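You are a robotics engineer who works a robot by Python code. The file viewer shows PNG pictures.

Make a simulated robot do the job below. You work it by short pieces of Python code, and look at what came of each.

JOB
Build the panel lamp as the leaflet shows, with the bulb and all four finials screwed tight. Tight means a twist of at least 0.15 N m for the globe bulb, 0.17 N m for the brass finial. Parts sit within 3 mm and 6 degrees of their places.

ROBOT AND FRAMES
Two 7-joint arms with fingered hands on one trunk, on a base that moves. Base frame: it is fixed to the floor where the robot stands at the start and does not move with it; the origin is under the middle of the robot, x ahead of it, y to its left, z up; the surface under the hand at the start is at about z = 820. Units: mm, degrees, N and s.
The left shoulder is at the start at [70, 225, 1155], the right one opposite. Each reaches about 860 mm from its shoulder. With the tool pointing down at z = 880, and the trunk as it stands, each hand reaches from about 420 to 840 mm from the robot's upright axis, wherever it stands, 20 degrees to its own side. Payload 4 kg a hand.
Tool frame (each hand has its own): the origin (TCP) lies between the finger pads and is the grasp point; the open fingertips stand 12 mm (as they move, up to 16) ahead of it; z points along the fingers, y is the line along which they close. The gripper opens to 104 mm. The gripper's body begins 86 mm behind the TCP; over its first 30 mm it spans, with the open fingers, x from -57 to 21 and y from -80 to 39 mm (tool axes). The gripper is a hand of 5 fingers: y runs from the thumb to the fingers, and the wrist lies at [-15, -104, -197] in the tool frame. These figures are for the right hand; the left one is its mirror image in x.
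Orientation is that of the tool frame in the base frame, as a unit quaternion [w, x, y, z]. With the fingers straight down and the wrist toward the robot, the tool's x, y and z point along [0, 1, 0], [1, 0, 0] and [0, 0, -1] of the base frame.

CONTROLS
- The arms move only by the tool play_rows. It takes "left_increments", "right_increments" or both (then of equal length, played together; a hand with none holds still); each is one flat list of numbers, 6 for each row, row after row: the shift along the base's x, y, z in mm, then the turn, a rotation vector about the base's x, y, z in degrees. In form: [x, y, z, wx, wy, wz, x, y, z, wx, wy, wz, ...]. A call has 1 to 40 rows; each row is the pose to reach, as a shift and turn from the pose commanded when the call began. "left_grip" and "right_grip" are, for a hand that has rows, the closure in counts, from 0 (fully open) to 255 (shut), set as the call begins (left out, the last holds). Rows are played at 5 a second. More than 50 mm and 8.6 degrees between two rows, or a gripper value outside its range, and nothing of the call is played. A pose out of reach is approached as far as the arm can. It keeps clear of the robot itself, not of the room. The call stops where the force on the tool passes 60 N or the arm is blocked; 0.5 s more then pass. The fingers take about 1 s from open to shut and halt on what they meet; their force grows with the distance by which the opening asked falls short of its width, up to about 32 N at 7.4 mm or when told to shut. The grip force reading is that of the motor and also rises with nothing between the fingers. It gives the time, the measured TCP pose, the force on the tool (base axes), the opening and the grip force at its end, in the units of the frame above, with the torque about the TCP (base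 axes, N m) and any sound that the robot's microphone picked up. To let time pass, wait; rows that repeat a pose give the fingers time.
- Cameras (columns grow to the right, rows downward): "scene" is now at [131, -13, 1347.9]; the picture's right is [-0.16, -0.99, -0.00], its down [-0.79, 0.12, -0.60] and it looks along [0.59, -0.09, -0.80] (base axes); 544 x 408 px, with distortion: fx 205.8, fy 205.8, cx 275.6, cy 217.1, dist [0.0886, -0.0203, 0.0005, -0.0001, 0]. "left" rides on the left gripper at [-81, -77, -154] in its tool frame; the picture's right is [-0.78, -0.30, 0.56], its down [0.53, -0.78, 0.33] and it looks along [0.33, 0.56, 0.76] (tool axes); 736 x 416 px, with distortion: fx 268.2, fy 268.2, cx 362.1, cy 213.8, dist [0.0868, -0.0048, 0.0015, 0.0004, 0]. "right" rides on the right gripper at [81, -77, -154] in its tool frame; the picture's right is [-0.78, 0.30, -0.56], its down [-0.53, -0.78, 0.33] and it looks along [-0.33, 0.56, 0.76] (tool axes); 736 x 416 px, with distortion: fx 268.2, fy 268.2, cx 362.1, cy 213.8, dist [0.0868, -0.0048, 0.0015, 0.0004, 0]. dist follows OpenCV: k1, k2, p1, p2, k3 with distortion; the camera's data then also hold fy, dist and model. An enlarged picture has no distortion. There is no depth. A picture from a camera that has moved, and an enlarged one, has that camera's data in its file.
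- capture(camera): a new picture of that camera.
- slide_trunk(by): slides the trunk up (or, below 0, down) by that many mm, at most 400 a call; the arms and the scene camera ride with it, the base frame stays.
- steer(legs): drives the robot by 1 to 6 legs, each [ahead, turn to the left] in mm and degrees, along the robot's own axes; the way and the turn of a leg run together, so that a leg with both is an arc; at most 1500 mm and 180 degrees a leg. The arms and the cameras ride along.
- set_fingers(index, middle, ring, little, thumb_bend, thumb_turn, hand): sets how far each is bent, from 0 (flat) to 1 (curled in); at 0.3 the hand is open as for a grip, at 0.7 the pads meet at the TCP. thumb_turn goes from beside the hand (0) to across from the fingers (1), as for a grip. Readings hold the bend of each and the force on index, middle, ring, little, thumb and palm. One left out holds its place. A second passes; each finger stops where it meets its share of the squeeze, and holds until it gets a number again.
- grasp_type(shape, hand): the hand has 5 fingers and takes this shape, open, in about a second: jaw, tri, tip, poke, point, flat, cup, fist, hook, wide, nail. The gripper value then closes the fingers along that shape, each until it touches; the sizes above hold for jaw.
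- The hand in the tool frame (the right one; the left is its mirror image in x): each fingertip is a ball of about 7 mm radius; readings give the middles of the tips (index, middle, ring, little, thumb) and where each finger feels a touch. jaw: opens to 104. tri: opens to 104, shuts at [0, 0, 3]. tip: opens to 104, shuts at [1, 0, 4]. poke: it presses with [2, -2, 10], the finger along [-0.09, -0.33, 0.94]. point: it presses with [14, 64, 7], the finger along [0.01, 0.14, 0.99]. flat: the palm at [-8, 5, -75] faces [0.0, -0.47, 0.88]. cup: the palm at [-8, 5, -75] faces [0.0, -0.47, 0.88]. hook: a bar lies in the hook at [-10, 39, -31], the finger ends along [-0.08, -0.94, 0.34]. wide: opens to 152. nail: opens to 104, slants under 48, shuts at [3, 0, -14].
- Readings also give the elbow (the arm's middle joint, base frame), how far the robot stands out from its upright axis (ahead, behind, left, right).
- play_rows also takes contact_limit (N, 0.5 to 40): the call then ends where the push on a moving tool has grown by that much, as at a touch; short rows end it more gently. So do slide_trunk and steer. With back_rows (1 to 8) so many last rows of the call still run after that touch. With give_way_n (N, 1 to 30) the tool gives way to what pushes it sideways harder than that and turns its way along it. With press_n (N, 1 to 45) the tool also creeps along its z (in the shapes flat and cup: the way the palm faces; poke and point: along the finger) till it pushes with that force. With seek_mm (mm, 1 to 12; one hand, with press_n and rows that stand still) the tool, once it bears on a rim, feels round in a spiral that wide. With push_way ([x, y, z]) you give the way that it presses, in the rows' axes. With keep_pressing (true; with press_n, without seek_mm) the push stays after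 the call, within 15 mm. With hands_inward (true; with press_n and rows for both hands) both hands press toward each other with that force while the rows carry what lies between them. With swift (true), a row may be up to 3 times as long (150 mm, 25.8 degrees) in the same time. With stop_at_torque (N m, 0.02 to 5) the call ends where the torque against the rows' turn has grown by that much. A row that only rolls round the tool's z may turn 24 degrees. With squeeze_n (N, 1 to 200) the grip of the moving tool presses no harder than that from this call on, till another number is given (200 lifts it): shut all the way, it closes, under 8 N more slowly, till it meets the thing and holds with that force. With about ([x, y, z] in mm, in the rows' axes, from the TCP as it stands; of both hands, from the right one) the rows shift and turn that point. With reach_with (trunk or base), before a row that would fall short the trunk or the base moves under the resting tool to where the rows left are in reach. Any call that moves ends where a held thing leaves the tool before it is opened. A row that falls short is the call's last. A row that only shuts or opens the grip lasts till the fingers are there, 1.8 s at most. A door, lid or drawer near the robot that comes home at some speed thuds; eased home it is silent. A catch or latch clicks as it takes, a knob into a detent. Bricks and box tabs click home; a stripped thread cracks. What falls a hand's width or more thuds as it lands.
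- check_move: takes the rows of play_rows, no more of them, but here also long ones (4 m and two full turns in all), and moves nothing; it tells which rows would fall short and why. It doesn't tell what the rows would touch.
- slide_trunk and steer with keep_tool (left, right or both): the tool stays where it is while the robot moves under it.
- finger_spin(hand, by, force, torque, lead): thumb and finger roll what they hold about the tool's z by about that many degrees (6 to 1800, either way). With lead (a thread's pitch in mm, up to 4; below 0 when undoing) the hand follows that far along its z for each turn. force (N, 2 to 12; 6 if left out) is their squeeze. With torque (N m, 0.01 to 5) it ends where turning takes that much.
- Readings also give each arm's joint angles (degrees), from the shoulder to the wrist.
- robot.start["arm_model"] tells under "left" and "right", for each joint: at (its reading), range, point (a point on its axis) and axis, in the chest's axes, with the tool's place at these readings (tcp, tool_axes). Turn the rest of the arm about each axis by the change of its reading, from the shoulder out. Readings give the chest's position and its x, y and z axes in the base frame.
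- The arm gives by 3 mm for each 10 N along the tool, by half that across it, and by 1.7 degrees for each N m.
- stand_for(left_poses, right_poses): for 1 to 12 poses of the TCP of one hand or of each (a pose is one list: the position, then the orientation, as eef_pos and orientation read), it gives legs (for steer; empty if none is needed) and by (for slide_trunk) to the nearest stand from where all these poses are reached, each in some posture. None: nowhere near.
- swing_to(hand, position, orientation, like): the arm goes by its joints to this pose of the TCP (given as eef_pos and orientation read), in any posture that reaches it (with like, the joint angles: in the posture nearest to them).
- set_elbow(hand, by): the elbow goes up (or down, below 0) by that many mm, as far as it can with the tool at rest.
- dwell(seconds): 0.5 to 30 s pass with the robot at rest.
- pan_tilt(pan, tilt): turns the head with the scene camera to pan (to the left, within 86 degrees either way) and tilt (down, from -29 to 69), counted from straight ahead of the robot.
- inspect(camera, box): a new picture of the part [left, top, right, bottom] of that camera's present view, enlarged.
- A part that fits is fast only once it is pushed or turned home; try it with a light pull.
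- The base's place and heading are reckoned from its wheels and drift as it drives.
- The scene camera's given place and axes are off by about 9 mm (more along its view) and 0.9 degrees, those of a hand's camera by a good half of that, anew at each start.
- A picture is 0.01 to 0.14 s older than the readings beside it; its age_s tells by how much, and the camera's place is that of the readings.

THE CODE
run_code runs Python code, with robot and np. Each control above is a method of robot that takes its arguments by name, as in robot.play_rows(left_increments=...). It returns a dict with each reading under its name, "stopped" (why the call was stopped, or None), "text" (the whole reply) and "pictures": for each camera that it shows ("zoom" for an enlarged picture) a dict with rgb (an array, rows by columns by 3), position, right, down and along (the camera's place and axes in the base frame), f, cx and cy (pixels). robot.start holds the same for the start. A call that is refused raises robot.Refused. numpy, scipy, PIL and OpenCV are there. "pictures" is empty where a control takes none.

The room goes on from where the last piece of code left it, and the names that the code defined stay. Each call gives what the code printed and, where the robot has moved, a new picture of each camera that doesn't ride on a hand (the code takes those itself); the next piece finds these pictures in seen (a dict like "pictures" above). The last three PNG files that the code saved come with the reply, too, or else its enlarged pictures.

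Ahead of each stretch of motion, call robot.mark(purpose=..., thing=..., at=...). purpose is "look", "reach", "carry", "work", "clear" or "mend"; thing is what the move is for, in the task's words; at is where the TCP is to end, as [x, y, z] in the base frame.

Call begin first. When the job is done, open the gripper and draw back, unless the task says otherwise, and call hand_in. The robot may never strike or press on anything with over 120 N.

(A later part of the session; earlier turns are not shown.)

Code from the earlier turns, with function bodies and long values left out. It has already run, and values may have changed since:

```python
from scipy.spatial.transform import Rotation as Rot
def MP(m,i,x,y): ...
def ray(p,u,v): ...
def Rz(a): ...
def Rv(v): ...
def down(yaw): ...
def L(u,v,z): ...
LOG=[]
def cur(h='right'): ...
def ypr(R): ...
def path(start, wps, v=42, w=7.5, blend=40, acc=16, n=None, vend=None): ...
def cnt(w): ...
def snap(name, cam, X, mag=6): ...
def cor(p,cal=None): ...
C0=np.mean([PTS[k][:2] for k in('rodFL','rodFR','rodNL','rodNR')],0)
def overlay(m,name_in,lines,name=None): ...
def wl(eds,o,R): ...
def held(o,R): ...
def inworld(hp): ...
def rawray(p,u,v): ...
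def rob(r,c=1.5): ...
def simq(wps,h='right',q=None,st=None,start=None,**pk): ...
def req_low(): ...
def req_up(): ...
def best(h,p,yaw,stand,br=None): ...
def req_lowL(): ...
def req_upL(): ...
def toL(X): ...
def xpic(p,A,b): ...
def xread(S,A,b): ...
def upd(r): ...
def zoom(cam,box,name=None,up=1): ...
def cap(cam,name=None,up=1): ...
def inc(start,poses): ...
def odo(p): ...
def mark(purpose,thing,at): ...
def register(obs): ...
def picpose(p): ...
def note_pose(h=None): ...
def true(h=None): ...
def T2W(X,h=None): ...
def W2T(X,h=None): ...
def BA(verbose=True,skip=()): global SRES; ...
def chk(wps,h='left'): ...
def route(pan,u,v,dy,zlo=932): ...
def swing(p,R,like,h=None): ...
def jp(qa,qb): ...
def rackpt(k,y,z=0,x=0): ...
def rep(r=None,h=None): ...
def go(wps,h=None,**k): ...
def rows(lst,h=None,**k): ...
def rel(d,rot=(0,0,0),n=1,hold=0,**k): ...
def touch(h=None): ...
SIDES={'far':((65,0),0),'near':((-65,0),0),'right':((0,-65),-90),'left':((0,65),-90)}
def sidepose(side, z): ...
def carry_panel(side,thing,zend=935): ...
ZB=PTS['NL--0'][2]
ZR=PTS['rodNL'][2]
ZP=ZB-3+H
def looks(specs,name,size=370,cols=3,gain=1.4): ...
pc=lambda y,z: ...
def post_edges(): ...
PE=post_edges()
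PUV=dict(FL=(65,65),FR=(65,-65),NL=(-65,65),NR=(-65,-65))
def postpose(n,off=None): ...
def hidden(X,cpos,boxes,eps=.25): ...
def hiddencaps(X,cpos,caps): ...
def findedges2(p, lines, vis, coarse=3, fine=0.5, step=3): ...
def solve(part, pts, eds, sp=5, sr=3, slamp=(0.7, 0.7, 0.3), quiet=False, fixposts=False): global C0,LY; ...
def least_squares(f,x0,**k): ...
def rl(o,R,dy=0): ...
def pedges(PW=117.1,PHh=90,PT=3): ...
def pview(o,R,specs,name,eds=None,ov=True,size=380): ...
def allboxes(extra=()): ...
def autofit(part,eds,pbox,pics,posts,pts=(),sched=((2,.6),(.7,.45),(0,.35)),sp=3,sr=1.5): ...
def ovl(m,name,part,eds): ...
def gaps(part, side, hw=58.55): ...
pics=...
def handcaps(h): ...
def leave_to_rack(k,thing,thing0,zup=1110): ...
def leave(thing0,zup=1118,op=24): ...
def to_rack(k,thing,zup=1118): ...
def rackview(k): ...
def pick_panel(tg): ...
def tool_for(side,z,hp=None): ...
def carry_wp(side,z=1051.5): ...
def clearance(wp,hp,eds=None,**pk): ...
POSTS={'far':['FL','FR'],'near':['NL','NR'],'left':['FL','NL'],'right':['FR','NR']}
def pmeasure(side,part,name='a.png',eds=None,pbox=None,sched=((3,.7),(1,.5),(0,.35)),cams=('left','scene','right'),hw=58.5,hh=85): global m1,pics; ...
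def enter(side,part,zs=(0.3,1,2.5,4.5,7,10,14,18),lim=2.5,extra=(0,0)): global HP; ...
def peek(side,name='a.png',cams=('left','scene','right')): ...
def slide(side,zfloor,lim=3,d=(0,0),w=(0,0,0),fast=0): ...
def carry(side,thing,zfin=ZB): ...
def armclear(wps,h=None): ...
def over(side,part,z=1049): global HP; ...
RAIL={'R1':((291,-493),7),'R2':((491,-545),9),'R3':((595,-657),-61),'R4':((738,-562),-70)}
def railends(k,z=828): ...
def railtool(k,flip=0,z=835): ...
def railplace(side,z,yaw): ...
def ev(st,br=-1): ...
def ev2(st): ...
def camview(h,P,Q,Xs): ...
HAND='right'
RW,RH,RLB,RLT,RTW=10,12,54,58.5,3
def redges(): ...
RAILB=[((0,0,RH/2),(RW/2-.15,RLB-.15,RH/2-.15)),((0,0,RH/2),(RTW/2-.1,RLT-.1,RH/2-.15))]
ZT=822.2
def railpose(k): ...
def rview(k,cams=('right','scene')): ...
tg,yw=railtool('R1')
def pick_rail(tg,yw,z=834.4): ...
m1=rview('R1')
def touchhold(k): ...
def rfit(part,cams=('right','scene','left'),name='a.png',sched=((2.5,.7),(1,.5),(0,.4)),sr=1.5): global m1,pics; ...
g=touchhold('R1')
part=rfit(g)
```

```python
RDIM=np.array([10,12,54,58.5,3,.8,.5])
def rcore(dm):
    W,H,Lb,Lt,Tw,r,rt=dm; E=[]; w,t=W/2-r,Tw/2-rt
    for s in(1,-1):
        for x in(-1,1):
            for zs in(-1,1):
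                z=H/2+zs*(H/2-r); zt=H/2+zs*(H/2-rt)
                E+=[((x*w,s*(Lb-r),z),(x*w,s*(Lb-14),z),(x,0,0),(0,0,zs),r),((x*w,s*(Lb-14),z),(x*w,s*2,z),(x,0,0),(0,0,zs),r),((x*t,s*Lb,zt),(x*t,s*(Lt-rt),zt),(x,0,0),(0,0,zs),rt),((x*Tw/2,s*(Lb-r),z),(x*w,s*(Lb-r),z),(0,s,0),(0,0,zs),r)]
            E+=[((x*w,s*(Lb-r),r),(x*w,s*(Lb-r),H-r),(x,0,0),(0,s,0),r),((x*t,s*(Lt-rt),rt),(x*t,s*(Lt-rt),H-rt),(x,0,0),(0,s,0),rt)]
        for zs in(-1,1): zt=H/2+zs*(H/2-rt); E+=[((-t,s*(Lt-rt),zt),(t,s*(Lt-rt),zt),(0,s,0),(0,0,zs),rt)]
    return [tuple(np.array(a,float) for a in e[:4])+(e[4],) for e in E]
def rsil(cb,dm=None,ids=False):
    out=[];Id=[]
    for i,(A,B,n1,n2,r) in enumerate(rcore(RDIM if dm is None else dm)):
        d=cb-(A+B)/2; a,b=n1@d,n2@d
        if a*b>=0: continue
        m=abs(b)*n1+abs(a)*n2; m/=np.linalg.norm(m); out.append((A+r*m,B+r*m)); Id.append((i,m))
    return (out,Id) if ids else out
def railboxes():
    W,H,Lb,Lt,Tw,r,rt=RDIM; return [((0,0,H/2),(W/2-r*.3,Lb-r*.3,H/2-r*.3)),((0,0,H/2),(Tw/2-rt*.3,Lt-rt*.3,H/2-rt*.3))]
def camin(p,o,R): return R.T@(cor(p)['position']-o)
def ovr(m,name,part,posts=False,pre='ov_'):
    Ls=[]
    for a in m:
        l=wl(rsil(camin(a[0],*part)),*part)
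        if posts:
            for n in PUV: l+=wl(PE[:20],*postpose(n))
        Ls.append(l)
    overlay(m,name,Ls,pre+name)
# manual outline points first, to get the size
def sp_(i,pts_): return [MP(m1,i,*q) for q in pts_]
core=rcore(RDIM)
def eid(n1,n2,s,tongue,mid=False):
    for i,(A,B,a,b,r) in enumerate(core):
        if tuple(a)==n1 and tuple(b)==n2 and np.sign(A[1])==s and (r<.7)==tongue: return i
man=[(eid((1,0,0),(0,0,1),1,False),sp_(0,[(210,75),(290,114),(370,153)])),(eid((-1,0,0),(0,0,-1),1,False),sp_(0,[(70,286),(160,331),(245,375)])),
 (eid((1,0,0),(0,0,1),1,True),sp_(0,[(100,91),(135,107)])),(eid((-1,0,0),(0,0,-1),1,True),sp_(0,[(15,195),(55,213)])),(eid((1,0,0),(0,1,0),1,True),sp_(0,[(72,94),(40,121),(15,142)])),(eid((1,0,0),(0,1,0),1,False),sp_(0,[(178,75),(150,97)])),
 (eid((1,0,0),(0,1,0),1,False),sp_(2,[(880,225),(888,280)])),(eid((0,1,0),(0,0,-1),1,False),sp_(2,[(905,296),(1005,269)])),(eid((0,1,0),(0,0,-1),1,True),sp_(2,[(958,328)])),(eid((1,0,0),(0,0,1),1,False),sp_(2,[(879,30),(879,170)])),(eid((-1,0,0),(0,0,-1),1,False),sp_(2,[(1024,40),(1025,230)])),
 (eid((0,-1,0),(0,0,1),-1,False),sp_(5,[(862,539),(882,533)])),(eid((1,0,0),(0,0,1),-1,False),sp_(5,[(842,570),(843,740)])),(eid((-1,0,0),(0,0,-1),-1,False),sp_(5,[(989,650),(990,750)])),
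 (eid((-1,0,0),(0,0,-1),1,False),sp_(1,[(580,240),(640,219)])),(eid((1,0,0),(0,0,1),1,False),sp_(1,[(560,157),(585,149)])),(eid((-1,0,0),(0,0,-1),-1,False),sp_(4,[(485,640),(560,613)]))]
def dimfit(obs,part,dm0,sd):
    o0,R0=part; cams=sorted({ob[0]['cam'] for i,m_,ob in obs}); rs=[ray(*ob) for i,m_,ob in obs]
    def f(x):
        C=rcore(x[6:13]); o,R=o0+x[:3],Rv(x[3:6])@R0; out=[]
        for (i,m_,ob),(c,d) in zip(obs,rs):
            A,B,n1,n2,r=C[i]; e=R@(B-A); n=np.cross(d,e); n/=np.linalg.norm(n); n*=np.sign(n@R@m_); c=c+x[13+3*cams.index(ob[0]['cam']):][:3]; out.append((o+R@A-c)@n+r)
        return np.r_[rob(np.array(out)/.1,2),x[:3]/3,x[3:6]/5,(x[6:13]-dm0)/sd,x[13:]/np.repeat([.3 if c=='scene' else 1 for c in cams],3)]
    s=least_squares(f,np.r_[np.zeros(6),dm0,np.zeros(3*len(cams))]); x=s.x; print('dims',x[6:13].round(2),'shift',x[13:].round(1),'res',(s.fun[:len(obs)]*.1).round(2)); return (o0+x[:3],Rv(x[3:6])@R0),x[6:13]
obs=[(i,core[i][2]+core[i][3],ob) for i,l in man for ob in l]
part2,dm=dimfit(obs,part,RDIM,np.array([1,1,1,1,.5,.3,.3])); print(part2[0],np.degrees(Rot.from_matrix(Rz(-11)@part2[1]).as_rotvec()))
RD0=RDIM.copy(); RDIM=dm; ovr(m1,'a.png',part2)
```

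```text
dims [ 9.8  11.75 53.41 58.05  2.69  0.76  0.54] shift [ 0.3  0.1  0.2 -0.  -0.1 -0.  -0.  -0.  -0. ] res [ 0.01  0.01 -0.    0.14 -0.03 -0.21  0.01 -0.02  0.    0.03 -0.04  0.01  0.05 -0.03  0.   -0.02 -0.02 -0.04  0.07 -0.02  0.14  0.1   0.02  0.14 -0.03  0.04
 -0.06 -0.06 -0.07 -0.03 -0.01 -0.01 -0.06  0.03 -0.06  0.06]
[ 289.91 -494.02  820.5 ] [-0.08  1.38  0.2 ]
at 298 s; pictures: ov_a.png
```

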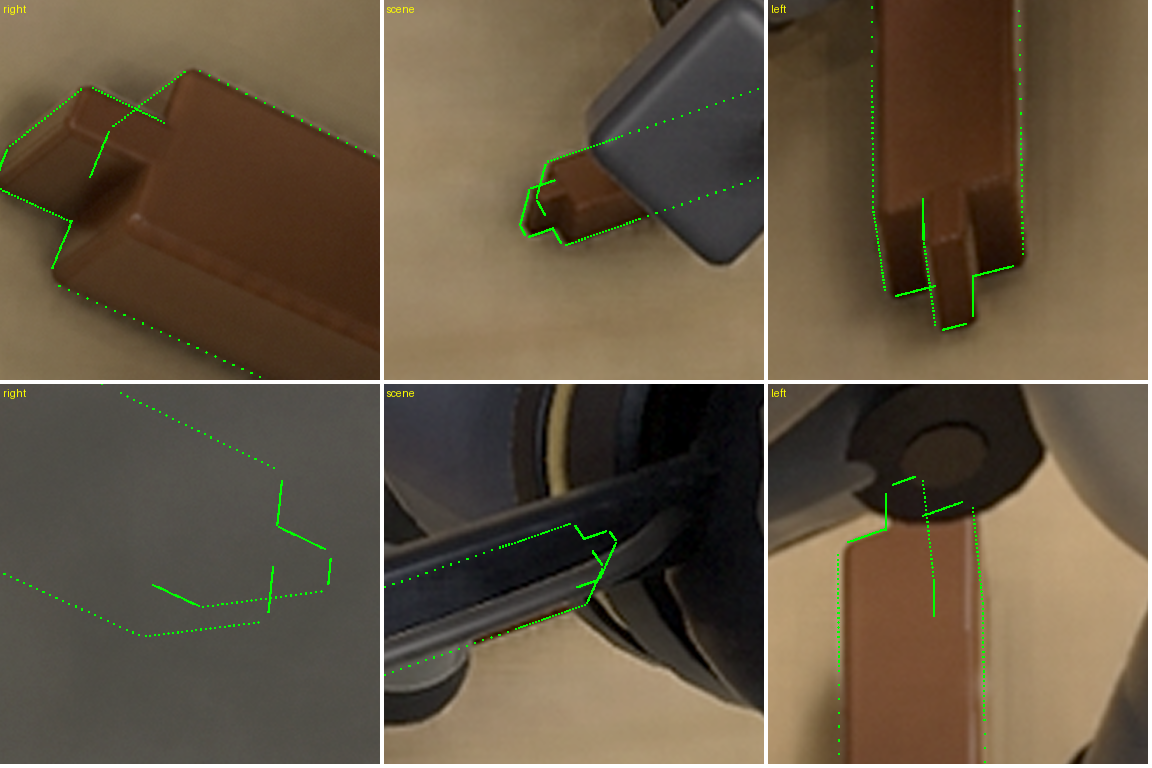

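```python
def autofit(part,eds,pbox,pics,posts,pts=(),sched=((2,.6),(.7,.45),(0,.35)),sp=3,sr=1.5,quiet=False):
    caps=handcaps('left')+handcaps('right')
    for it,(co,fi) in enumerate(sched):
        o,R=part; B=allboxes([(o+R@np.array(c),R,hs) for c,hs in pbox]); vis=lambda X,c:~hidden(X,c,B)&~hiddencaps(X,c,caps); E=[]
        for p in pics:
            for body,ed,ps in [('part',eds(camin(p,o,R)) if callable(eds) else eds,(o,R))]+[(n,PE,postpose(n)) for n in posts]:
                for i,ob,w in findedges2(p,wl(ed,*ps),vis,coarse=co,fine=fi,step=5):
                    A,Bb=np.array(ed[i][0],float),np.array(ed[i][1],float); E.append((body,A,(Bb-A)/np.linalg.norm(Bb-A),ob,w))
        part=solve(part,list(pts),E,sp=sp,sr=sr,quiet=quiet or it<len(sched)-1)
    return part
def ovl(m,name,part,eds):
    Ls=[]
    for a in m:
        l=wl(eds(camin(a[0],*part)) if callable(eds) else eds,*part)
        for n in PUV: l+=wl(PE[:20],*postpose(n))
        Ls.append(l)
    overlay(m,name,Ls,'ov_'+name)
part=autofit(part2,rsil,railboxes(),pics,[],sched=((.8,.5),(0,.35)),sr=3); HP=held(*part); print(HP[0],np.degrees(Rot.from_matrix(down(0)@HP[1]).as_rotvec()))
SIDES['right']=((0,-65),90); SIDES['left']=((0,65),90)
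def rail_wp(side,hp,z=1067):
    P,Q=true(); t,Qt=tool_for(side,z,hp); zc=t[2]+16; y0=ypr(Q)[0]; y1=ypr(Qt)[0]
    d=np.linalg.norm((t-P)[:2]); e=(P-np.r_[C0,0])[:2]; e/=np.linalg.norm(e); mid=np.r_[C0+e*185,zc]
    return [(P+[0,0,60],Q),(mid,down(y0*.3+y1*.7)),([t[0],t[1],zc],Qt),(t,Qt)]
def rclear(wp,hp,**pk):
    ps=[true()]+path(true(),wp,n=80,**pk); S=np.array([[0,y,0] for y in np.linspace(-58.5,58.5,40)]); out=[]
    for P,Q in ps:
        X=np.r_[P+Q@hp[0]+S@(Q@hp[1]).T,[P+Q@[81,-77,-135]]]; dm=1e9
        for n,(u,v) in PUV.items():
            c=L(u,v,0); r_=np.linalg.norm(X[:,:2]-c[:2],axis=1); dm=min(dm,np.hypot(np.maximum(r_-3,0),np.maximum(X[:,2]-ZR,0)).min(),np.hypot(np.maximum(r_-14,0),np.maximum(X[:,2]-ZP,0)).min())
        out.append(dm)
    return np.round(out,0).astype(int).tolist()
wp=rail_wp('near',HP); r=go(wp,check=True,blend=45); cl=rclear(wp,HP,blend=45); print(cl, wp[-1][0],ypr(wp[-1][1])); print(simq(wp).round().astype(int)[::3])
```

```text
lamp [ 396.29 -280.65] -3.86 posts {'FL': [0.0, -0.0, 0.3], 'FR': [0.0, 0.0, -0.0], 'NL': [-0.0, 0.0, 0.1], 'NR': [-0.0, -0.0, -0.0]} 
 views [('left', [-0.92, -0.28, 0.29, -0.04, 0.07, -0.05]), ('right', [0.03, -0.43, -0.51, 0.0, -0.01, -0.01]), ('scene', [0.06, 0.04, 0.01, 0.0, -0.0, 0.0])]
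 edges {('left', 'part'): (123, 0.12), ('right', 'part'): (217, 0.04), ('scene', 'part'): (31, 0.11)}
[-11.71  -1.93  12.93] [-0.29  0.08  4.24]
14 rows: every row is in reach
right fingertips at the last pose, as now bent (base frame): [[345.0, -252.0, 1075.0], [345.0, -270.0, 1076.0], [327.0, -284.0, 1142.0], [324.0, -295.0, 1147.0], [325.0, -258.0, 1077.0]]
[93, 93, 93, 93, 93, 93, 93, 93, 93, 93, 93, 93, 93, 92, 92, 91, 89, 88, 87, 85, 83, 82, 80, 78, 77, 75, 73, 72, 70, 68, 67, 65, 64, 62, 60, 59, 57, 55, 54, 52, 50, 48, 47, 45, 44, 42, 39, 35, 31, 28, 25, 24, 23, 23, 23, 23, 23, 22, 22, 22, 22, 22, 22, 22, 22, 22, 22, 22, 22, 22, 22, 22, 20, 19, 17, 14, 12, 10, 9, 8, 7] [ 334.97 -265.02 1080.  ] [-8.1   0.28 -0.12]
[[  23   58  -52  117   23  -58   53]
 [  34   58  -47  128   34  -76   54]
 [  51   49  -43  130   45 -100   58]
 [  62   29  -52  122   38 -114   68]
 [  66   15  -60  113   34 -115   75]]
at 298 s; pictures: scene
```

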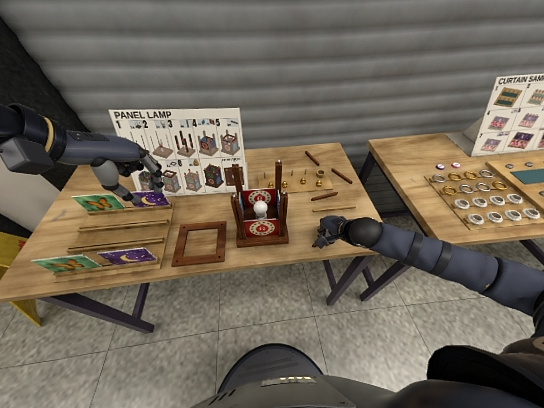

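```python
ZRAIL=ZB+90
def rmeasure(side,part,sched=((2.5,.7),(1,.5),(0,.35)),cams=('right','scene','left')):
    return pmeasure(side,part,eds=rsil,pbox=railboxes(),sched=sched,cams=cams,hw=55,hh=0)
mark('carry','rail',tool_for('near',ZRAIL,HP)[0]); go(wp,blend=45,v=38); touch()
part=rmeasure('near',inworld(HP))
```

```text
t=301.1 stop=None pos=[ 333.91 -265.6  1079.2 ] ypr=[-8.64  0.26  0.22] F=[0.1, 0.5, 0.2] T=[0.05, 0.0, -0.04] open=2.1 gf=7.3 ff=[4.9, 2.7, 0.0, 0.0, 7.6, 0.0] q=[81, 22, -78, 112, 48, -103, 90] chest=1262.0000000000002
   > right joints allow a turn about the tool's z of: [120.0, -240.0]
['right_fingertips: [[9.5, 7.8, 4.4], [-9.1, 9.1, 3.7], [-25.5, -4.0, -66.4], [-36.5, -6.5, -70.0], [0.1, -13.4, 3.7]]', 'right_touch: [[8.2, 1.5, 4.9], [-9.2, 2.7, 3.9], -, -, [0.1, -7.1, 3.4]]']
lamp [ 395.42 -280.44] -4.13 posts {'FL': [0.0, -0.0, 0.1], 'FR': [0.0, 0.0, -0.0], 'NL': [-0.0, -0.2, 0.1], 'NR': [-0.1, 0.2, -0.2]} 
 views [('left', [-0.56, -0.95, 1.03, -0.05, -0.02, -0.05]), ('right', [-0.23, 0.43, -0.89, 0.0, 0.01, 0.01]), ('scene', [0.06, 0.03, 0.05, -0.0, -0.0, 0.0])]
 edges {('left', 'part'): (71, 0.08), ('left', 'NL'): (146, 0.11), ('left', 'NR'): (130, 0.07), ('right', 'part'): (114, 0.06), ('right', 'NL'): (223, 0.05), ('scene', 'part'): (150, 0.12), ('scene', 'NL'): (62, 0.09), ('scene', 'NR'): (51, 0.11)}
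part in lamp [ -64.86   -1.34 1066.37] rot [-1.74  2.43 -0.48]
NL across 0.58  room 2.03  height 18.82
NR across -0.26  room -0.64  height 22.40
hold [-11.92  -2.49  12.98]
at 301 s; pictures: scene, a.png, ov_a.png
```

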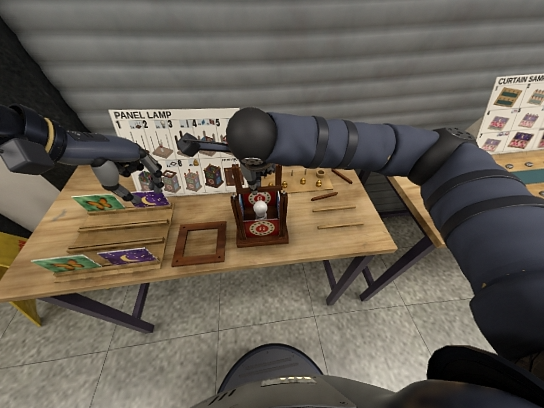

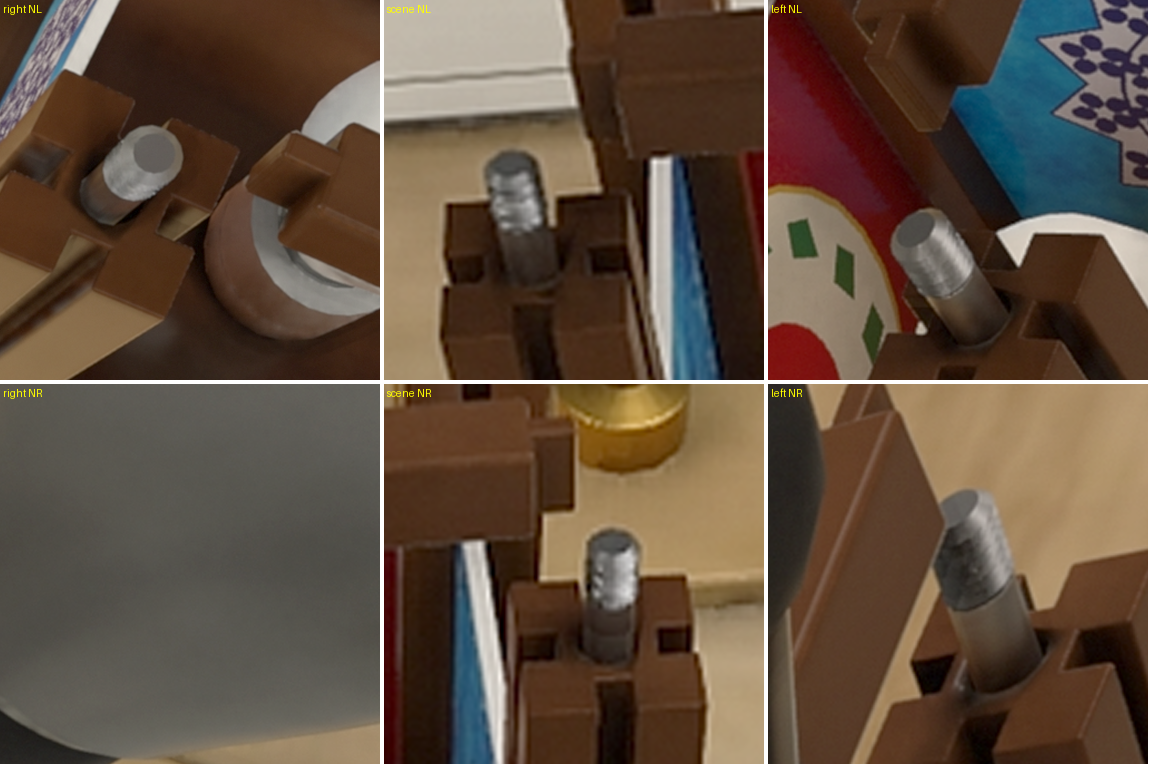

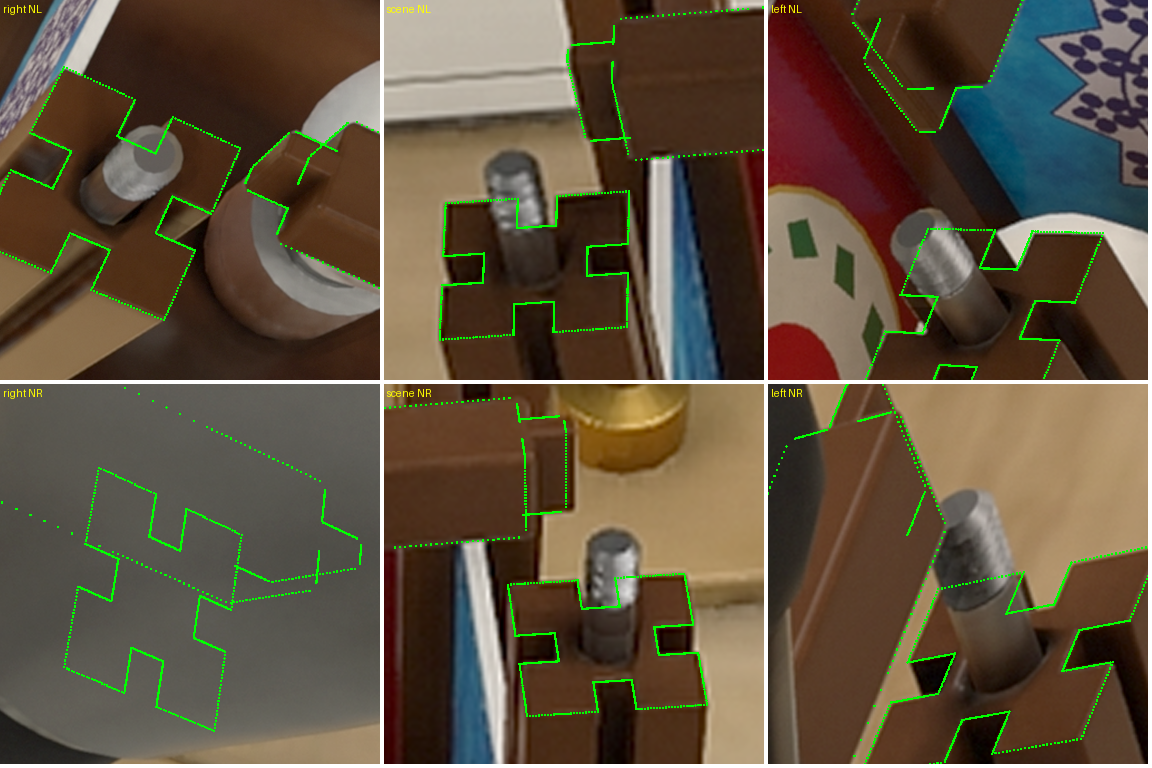

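```python
RDIM[2]=53.7; RDIM[3]=58.35
part=autofit(part,rsil,railboxes(),pics,POSTS['near'],sched=((.7,.5),(0,.35)),sr=3,quiet=True); rl(*part); gaps(part,'near')
over('near',part); part=rmeasure('near',inworld(HP),sched=((2,.6),(.7,.45),(0,.35)))
```

```text
part in lamp [ -64.89   -1.72 1066.43] rot [-1.89  2.55 -0.58]
NL across 0.64  room 2.41  height 18.72
NR across -0.43  room -1.03  height 22.61
t=301.9 stop=None pos=[ 333.72 -263.1  1063.2 ] ypr=[-7.9   2.11 -2.26] F=[-0.4, -0.2, 0.3] T=[-0.01, -0.01, 0.01] open=2.1 gf=7.2 ff=[4.8, 2.7, 0.0, 0.0, 7.6, 0.0] q=[79, 23, -80, 115, 44, -101, 91] chest=1262.0000000000002
   > right joints allow a turn about the tool's z of: [90.0, -240.0]
lamp [ 395.48 -280.41] -4.15 posts {'FL': [0.0, -0.0, 0.0], 'FR': [0.0, 0.0, -0.0], 'NL': [0.1, -0.3, 0.3], 'NR': [-0.1, 0.3, 0.0]} 
 views [('left', [-0.51, -0.94, 1.16, -0.06, -0.01, -0.04]), ('right', [-0.85, 0.27, -0.15, 0.01, -0.0, 0.0]), ('scene', [0.09, 0.04, 0.02, 0.0, -0.0, 0.0])]
 edges {('left', 'part'): (70, 0.11), ('left', 'NL'): (142, 0.11), ('left', 'NR'): (74, 0.05), ('right', 'part'): (111, 0.05), ('right', 'NL'): (185, 0.05), ('scene', 'part'): (163, 0.14), ('scene', 'NL'): (60, 0.08), ('scene', 'NR'): (44, 0.1)}
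part in lamp [ -64.91    1.02 1049.82] rot [-0.24  0.13 -0.39]
NL across 0.40  room -0.42  height 3.81
NR across -0.26  room 1.63  height 4.30
hold [-12.28  -2.8   12.66]
at 302 s; pictures: scene, a.png, ov_a.png
```

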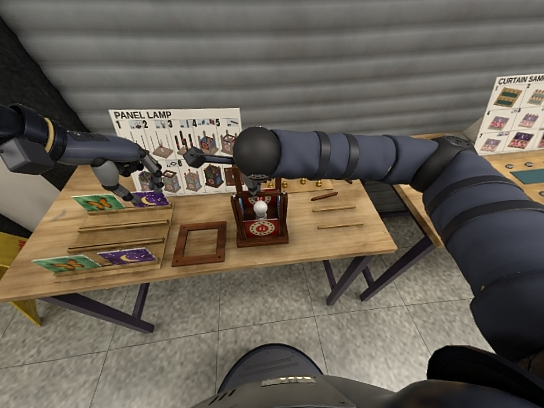

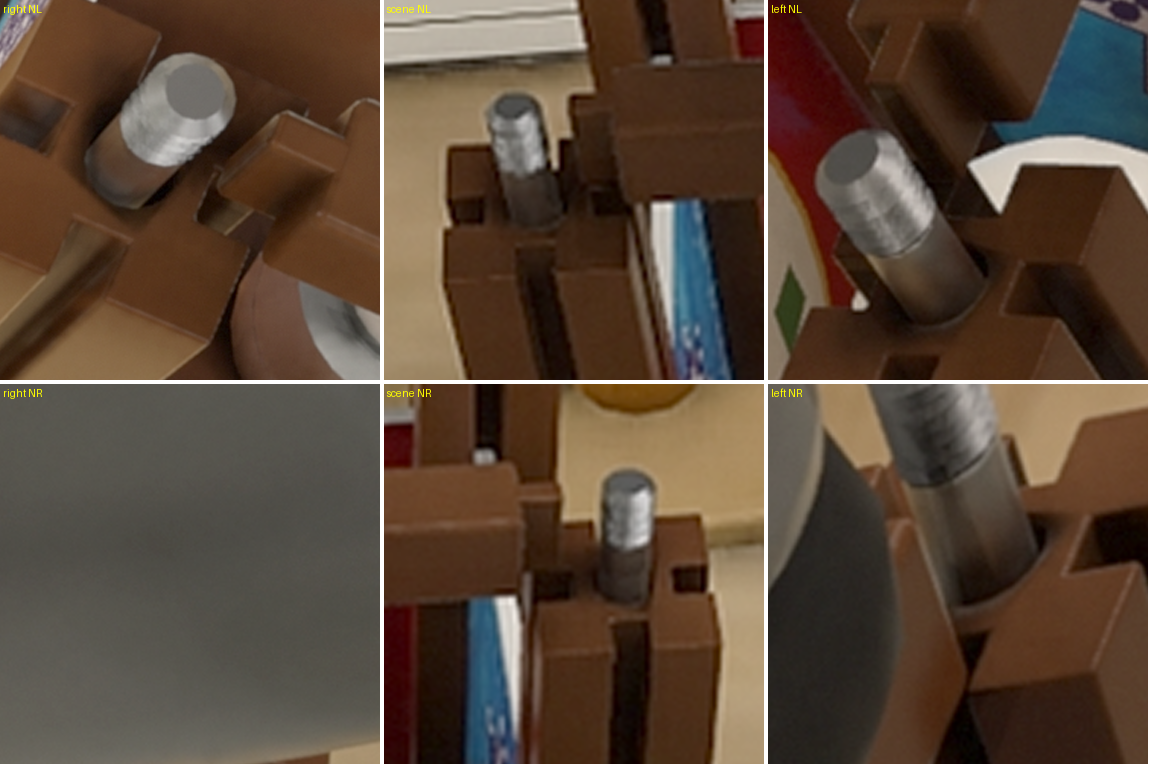

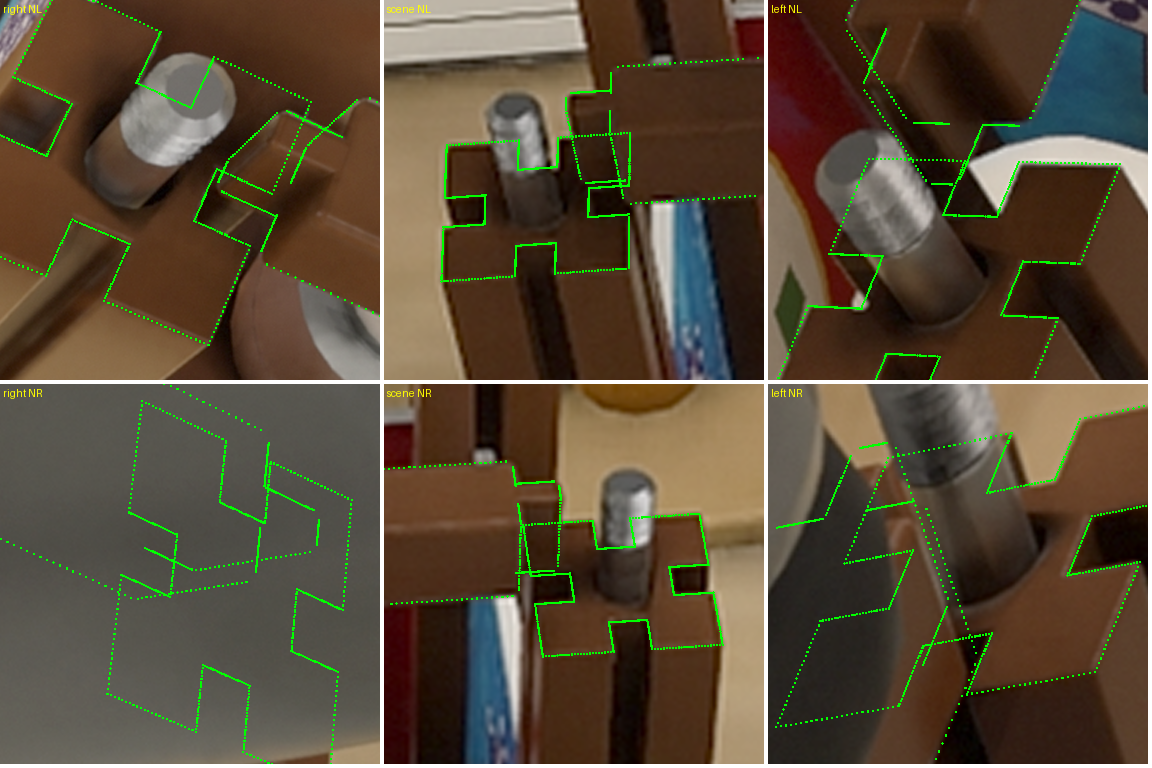

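```python
r=enter('near',part,zs=(0.5,1.5,3,5,7.5,10,14,18,22),lim=1.8); touch(); m1=peek('near',cams=('right','scene','left'))
```

```text
NL across 0.40  room -0.42  height 3.81
NR across -0.26  room 1.63  height 4.30
shift [-0.21 -0.99  0.  ] yaw 0.32
t=304.2 stop=None pos=[ 334.02 -264.6  1041.  ] ypr=[-7.67  2.12 -2.26] F=[1.0, 0.2, 0.4] T=[0.02, 0.01, -0.02] open=2.9 gf=6.9 ff=[5.2, 3.0, 0.0, 0.0, 8.1, 0.0] q=[77, 24, -82, 115, 41, -98, 92] chest=1262.1000000000001
   > right joints allow a turn about the tool's z of: [90.0, -240.0]
part in lamp [ -65.37    0.38 1027.8 ] rot [-0.16  0.09 -0.  ]
['right_fingertips: [[9.5, 7.8, 4.4], [-9.1, 9.1, 3.7], [-25.5, -4.0, -66.4], [-37.4, -5.3, -70.1], [0.1, -13.4, 3.7]]', 'right_touch: [[7.7, 2.0, 5.1], [-9.1, 3.4, 4.0], -, -, [-0.1, -7.4, 3.2]]']
at 304 s; pictures: scene, a.png
```

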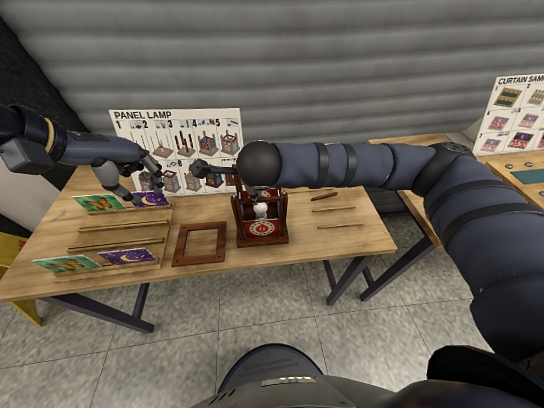

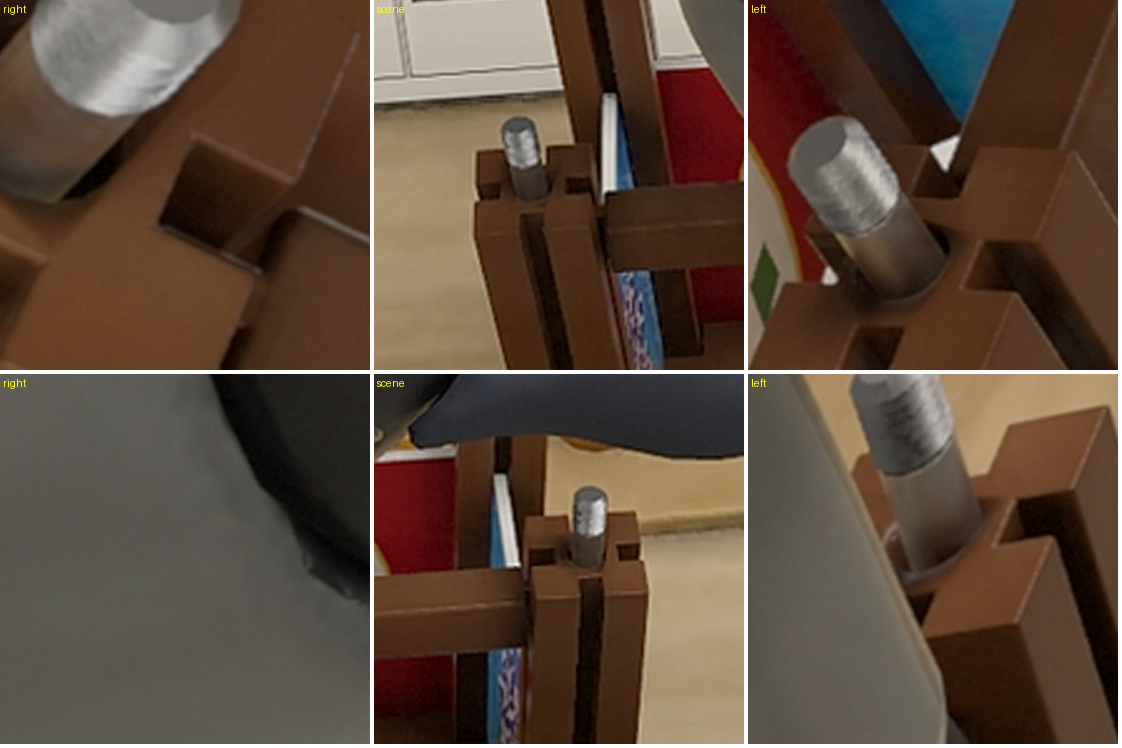

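```python
r=slide('near',ZRAIL,lim=2.5); touch()
def seatview(side,z,eds,cams=('right','scene','left'),name='a.png'):
    o,R=sidepose(side,z); m=looks([(c,o+R@[0,s*48,4],1.6 if c==HAND else 2.5) for s in(1,-1) for c in cams],name,cols=len(cams),size=380)
    overlay(m,name,[wl(eds(camin(a[0],o,R)) if callable(eds) else eds,o,R) for a in m]); return m
m1=seatview('near',ZRAIL,rsil)
```

```text
t=308.8 stop=stopped in row 20 (right hand): the force on the tool changed by as much as was asked; the commanded pose now lies on the row's line, as far along as the tool got pos=[ 332.51 -264.9   955.9 ] ypr=[-7.67  2.12 -2.26] F=[-0.3, -0.1, 0.7] T=[0.01, 0.0, 0.01] open=3.3 gf=7.9 ff=[5.2, 3.1, 0.0, 0.0, 8.3, 0.0] q=[69, 24, -89, 111, 31, -91, 94] chest=1263.1000000000001
   > right joints allow a turn about the tool's z of: [90.0, -240.0]
   > stopped in row 20 (right hand): the force on the tool changed by as much as was asked; the commanded pose now lies on the row's line, as far along as the tool got
part in lamp [-66.12  -0.8  943.54] rot [-0.2   0.08 -0.04]
['right_fingertips: [[9.5, 7.8, 4.4], [-8.9, 8.0, 4.3], [-25.5, -4.0, -66.4], [-37.4, -5.3, -70.1], [0.1, -13.4, 3.7]]', 'right_touch: [[7.9, 1.4, 3.5], [-8.9, 2.4, 3.2], -, -, [0.8, -7.7, 3.2]]']
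at 309 s; pictures: scene, a.png
```

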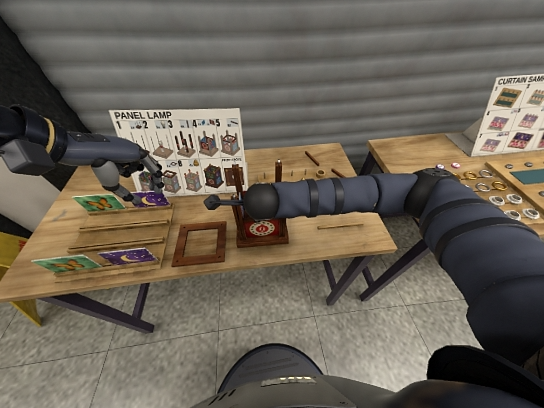

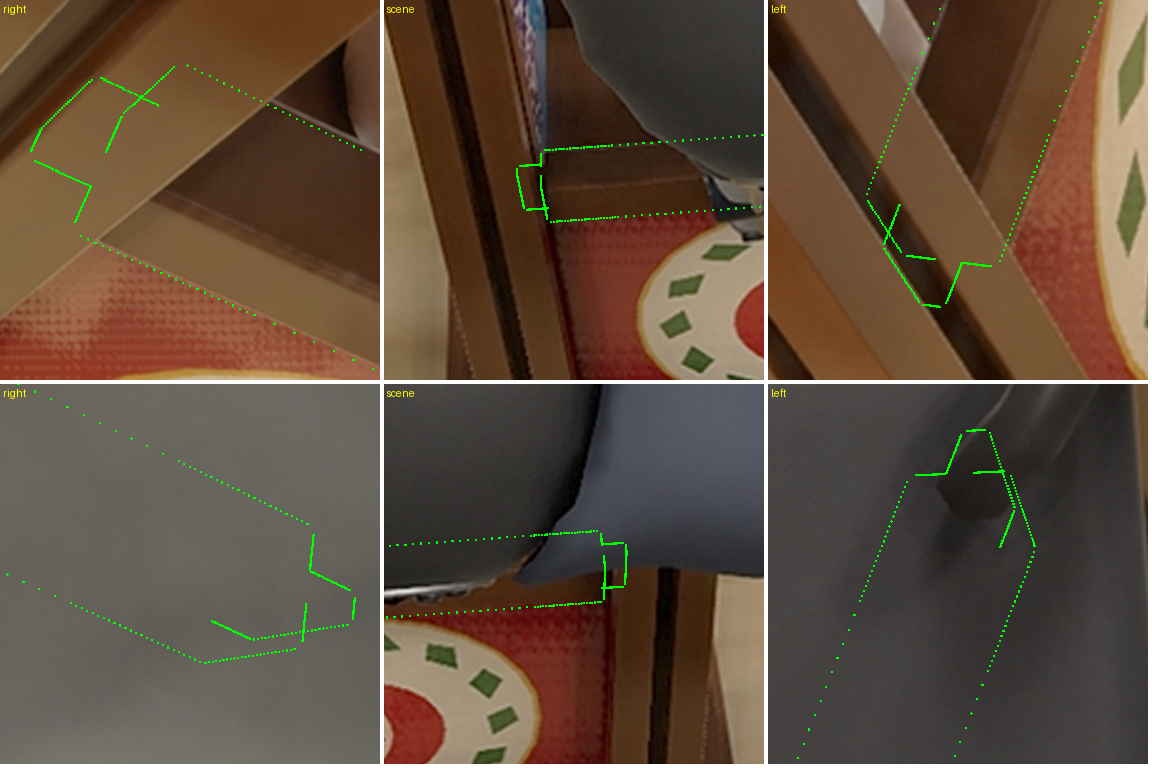

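```python
def to_rail(k,zup=1108,via=(430,-480),flip=0):
    P,Q=true(); tg,yw=railtool(k,flip); y0=ypr(Q)[0]
    wp=[([P[0],P[1],zup],Q),([*via,zup],down(y0*.5+yw*.5)),(tg+[0,0,90],down(yw)),(tg+[0,0,30],down(yw))]
    r=go(wp,check=True)
    if 'every row is in reach' in r['text']:
        mark('clear','rail',[P[0],P[1],zup]); rel([0,0,0],grip=cnt(28),hold=1,quiet=True); mark('reach','rail',tg); go(wp,v=38)
    return tg,yw
def rview(k,cams=('right','scene','left')):
    o,R=railpose(k); sp=[(c,o+R@[0,s*50,6],2 if c=='right' else 3) for s in(1,-1) for c in cams]
    m=looks(sp,'a.png',size=380); ovr(m,'a.png',(o,R),pre=''); return m
ZT=821.6
tg,yw=to_rail('R2'); m1=rview('R2'); print(true()[0]-tg)
m2=seatview('near',ZRAIL,rsil,cams=('scene','left'),name='b.png')
```

```text
18 rows: every row is in reach
right fingertips at the last pose, as now bent (base frame): [[499.0, -521.0, 860.0], [503.0, -539.0, 861.0], [493.0, -557.0, 931.0], [494.0, -569.0, 935.0], [481.0, -533.0, 862.0]]
t=314.8 stop=None pos=[ 486.36 -538.54  865.9 ] ypr=[ 8.4  -0.31 -0.18] F=[0.0, -0.1, 0.4] T=[-0.03, -0.01, -0.01] open=26.5 gf=0.1 ff=[0.0, 0.0, 0.1, 0.0, 0.0, 0.0] q=[61, 45, -78, 73, 56, -41, 28] chest=1262.8000000000002
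   > right joints allow a turn about the tool's z of: [110.0, -60.0]
[-3.38 -1.02 30.88]
at 315 s; pictures: scene, a.png, b.png
```

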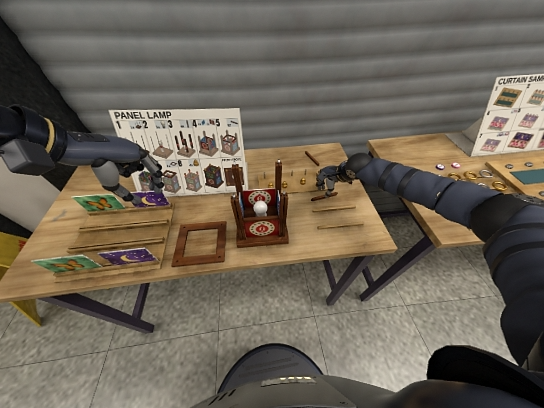

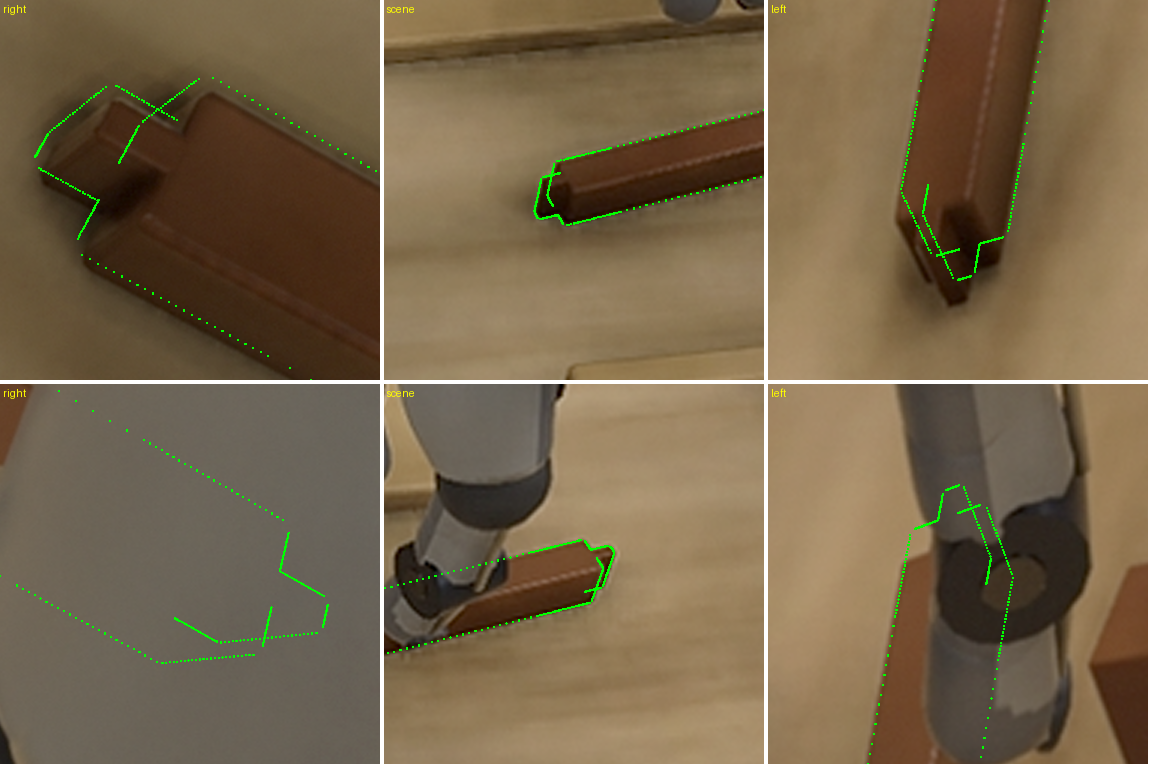

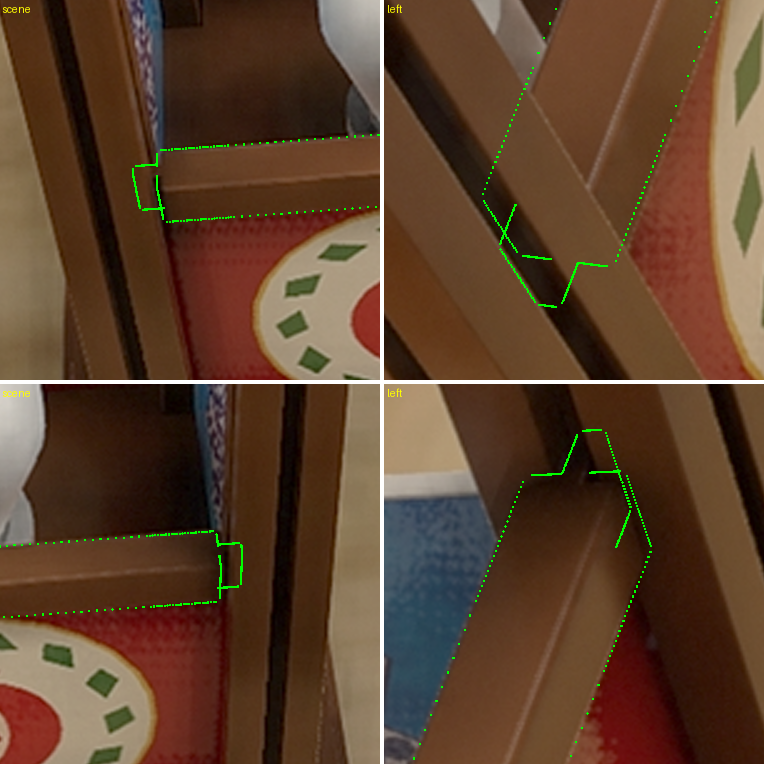

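```python
def rfit(part,cams=('right','scene','left'),name='a.png',sched=((4,.7),(1.5,.5),(0,.4)),sr=.7):
    global m1,pics
    o,R=part; m1=looks([(c,o+R@[0,s*50,6],2 if c=='right' else 3) for s in(1,-1) for c in cams],name,size=380,cols=len(cams)); pics=[a[0] for a in m1]+[snap('x','right',o+R@[0,18,6])]
    part=autofit(part,rsil,railboxes(),pics,[],sched=sched,sr=sr); ovr(m1,name,part,pre=''); print(part[0],np.degrees(Rot.from_matrix(part[1]).as_rotvec()),'hold',held(*part)[0],'tcp',true()[0],cur('right')[0]); return part
part=rfit(railpose('R2'))
```

```text
lamp [ 395.48 -280.41] -4.15 posts {'FL': [0.0, -0.0, 0.0], 'FR': [0.0, 0.0, -0.0], 'NL': [0.0, -0.0, 0.1], 'NR': [-0.0, 0.0, 0.0]} 
 views [('left', [-0.42, -0.89, 0.79, -0.12, -0.0, -0.06]), ('right', [0.7, 0.35, 0.24, 0.03, -0.0, -0.07]), ('scene', [-0.02, 0.03, -0.06, 0.0, 0.0, 0.0])]
 edges {('left', 'part'): (150, 0.05), ('right', 'part'): (307, 0.02), ('scene', 'part'): (108, 0.08)}
[ 492.07 -549.78  820.89] [-0.21  0.03  8.45] hold [-12.1    2.97  45.27] tcp [ 487.07 -538.12  866.1 ] [ 486.36 -538.54  865.9 ]
at 315 s; pictures: a.png
```

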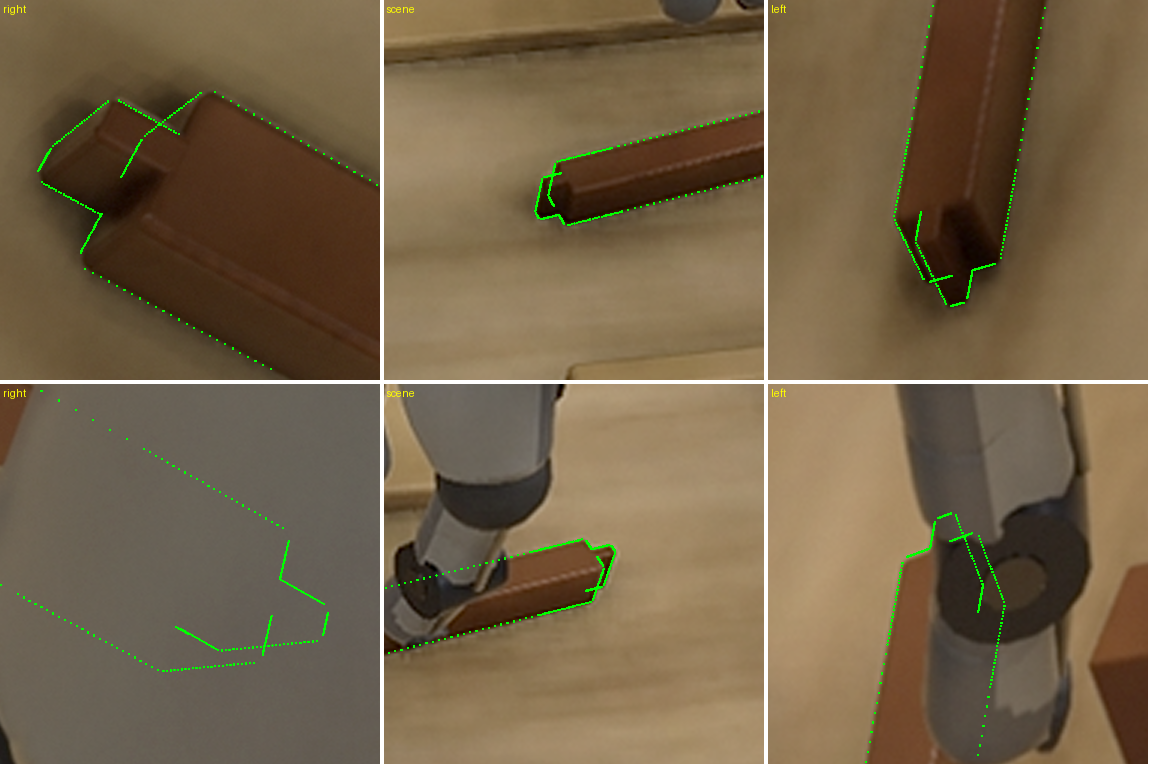

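```python
def grab_rail(k,part):
    o,R=part; yw=np.degrees(np.arctan2(R[1,0],R[0,0])); RAIL[k]=(tuple(o[:2]),yw); t=o+Rz(yw)@[1,12,13.2]
    go([(t,down(yw))],v=8,acc=6,contact_limit=3); rel([0,0,0],grip=255,squeeze_n=7,hold=3); touch()
    g=touchhold(k); g[0][2]=o[2]; return rfit(g,sched=((2.5,.7),(1,.5),(0,.4)),sr=2)
part=grab_rail('R2',part); HP=held(*part)
wp=rail_wp('right',HP); r=go(wp,check=True,blend=45); cl=rclear(wp,HP,blend=45); print(cl, wp[-1][0],ypr(wp[-1][1])); print(simq(wp).round().astype(int)[::3])
```

```text
t=316.6 stop=None pos=[ 492.75 -539.26  833.7 ] ypr=[ 8.4  -0.1   0.24] F=[1.2, -1.0, -0.3] T=[0.0, 0.01, -0.01] open=26.5 gf=0.1 ff=[0.1, 0.0, 0.0, 0.0, 0.0, 0.1] q=[58, 42, -78, 66, 57, -38, 25] chest=1262.8000000000002
   > right joints allow a turn about the tool's z of: [100.0, -10.0]
t=318.7 stop=None pos=[ 492.75 -539.16  833.9 ] ypr=[ 8.4  -0.1   0.24] F=[0.7, 0.3, -0.2] T=[0.01, 0.03, -0.02] open=5.3 gf=7.3 ff=[3.4, 3.5, 0.1, 0.0, 6.8, 0.0] q=[58, 42, -78, 66, 57, -38, 25] chest=1262.8000000000002
   > right joints allow a turn about the tool's z of: [100.0, -10.0]
['right_fingertips: [[9.2, 10.6, 4.3], [-9.4, 10.3, 4.6], [-25.4, -7.1, -63.8], [-35.8, -8.3, -68.9], [-0.3, -9.9, 3.2]]', 'right_touch: [[8.1, 5.6, 5.2], [-8.5, 4.7, 3.9], -, -, [0.3, -5.8, 2.4]]']
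lamp [ 395.48 -280.41] -4.15 posts {'FL': [0.0, -0.0, 0.0], 'FR': [0.0, 0.0, -0.0], 'NL': [0.0, -0.0, 0.1], 'NR': [-0.0, 0.0, 0.0]} 
 views [('left', [-0.17, -0.73, 0.59, -0.08, -0.01, -0.04]), ('right', [0.62, 0.4, 0.1, 0.01, -0.0, -0.03]), ('scene', [-0.03, 0.02, -0.04, 0.0, 0.0, 0.0])]
 edges {('left', 'part'): (90, 0.06), ('right', 'part'): (204, 0.04), ('scene', 'part'): (77, 0.07)}
[ 495.3  -550.33  819.85] [-0.43  3.28  6.71] hold [-12.68   0.5   14.05] tcp [ 493.02 -537.82  833.87] [ 492.75 -539.16  833.9 ]
15 rows: every row is in reach
right fingertips at the last pose, as now bent (base frame): [[373.0, -328.0, 1077.0], [391.0, -330.0, 1077.0], [407.0, -351.0, 1144.0], [418.0, -353.0, 1149.0], [382.0, -349.0, 1077.0]]
[115, 115, 115, 115, 115, 115, 115, 115, 115, 115, 115, 114, 114, 114, 116, 117, 118, 120, 120, 118, 115, 113, 111, 109, 108, 106, 104, 102, 100, 99, 97, 96, 94, 93, 91, 90, 89, 87, 86, 85, 84, 83, 82, 81, 80, 79, 79, 78, 78, 78, 78, 78, 78, 77, 76, 75, 73, 71, 68, 64, 61, 57, 53, 49, 44, 40, 35, 32, 28, 26, 24, 23, 22, 20, 18, 16, 13, 11, 9, 8, 7] [ 378.06 -345.93 1081.01] [87.49  3.07 -0.1 ]
[[ 60  43 -77  68  57 -39  25]
 [ 67  47 -76  77  70 -47  10]
 [ 74  47 -72  77  89 -58 -18]
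 [ 80  42 -68  74 101 -72 -37]
 [ 78  39 -67  85 106 -75 -43]]
at 319 s; pictures: scene, a.png
```

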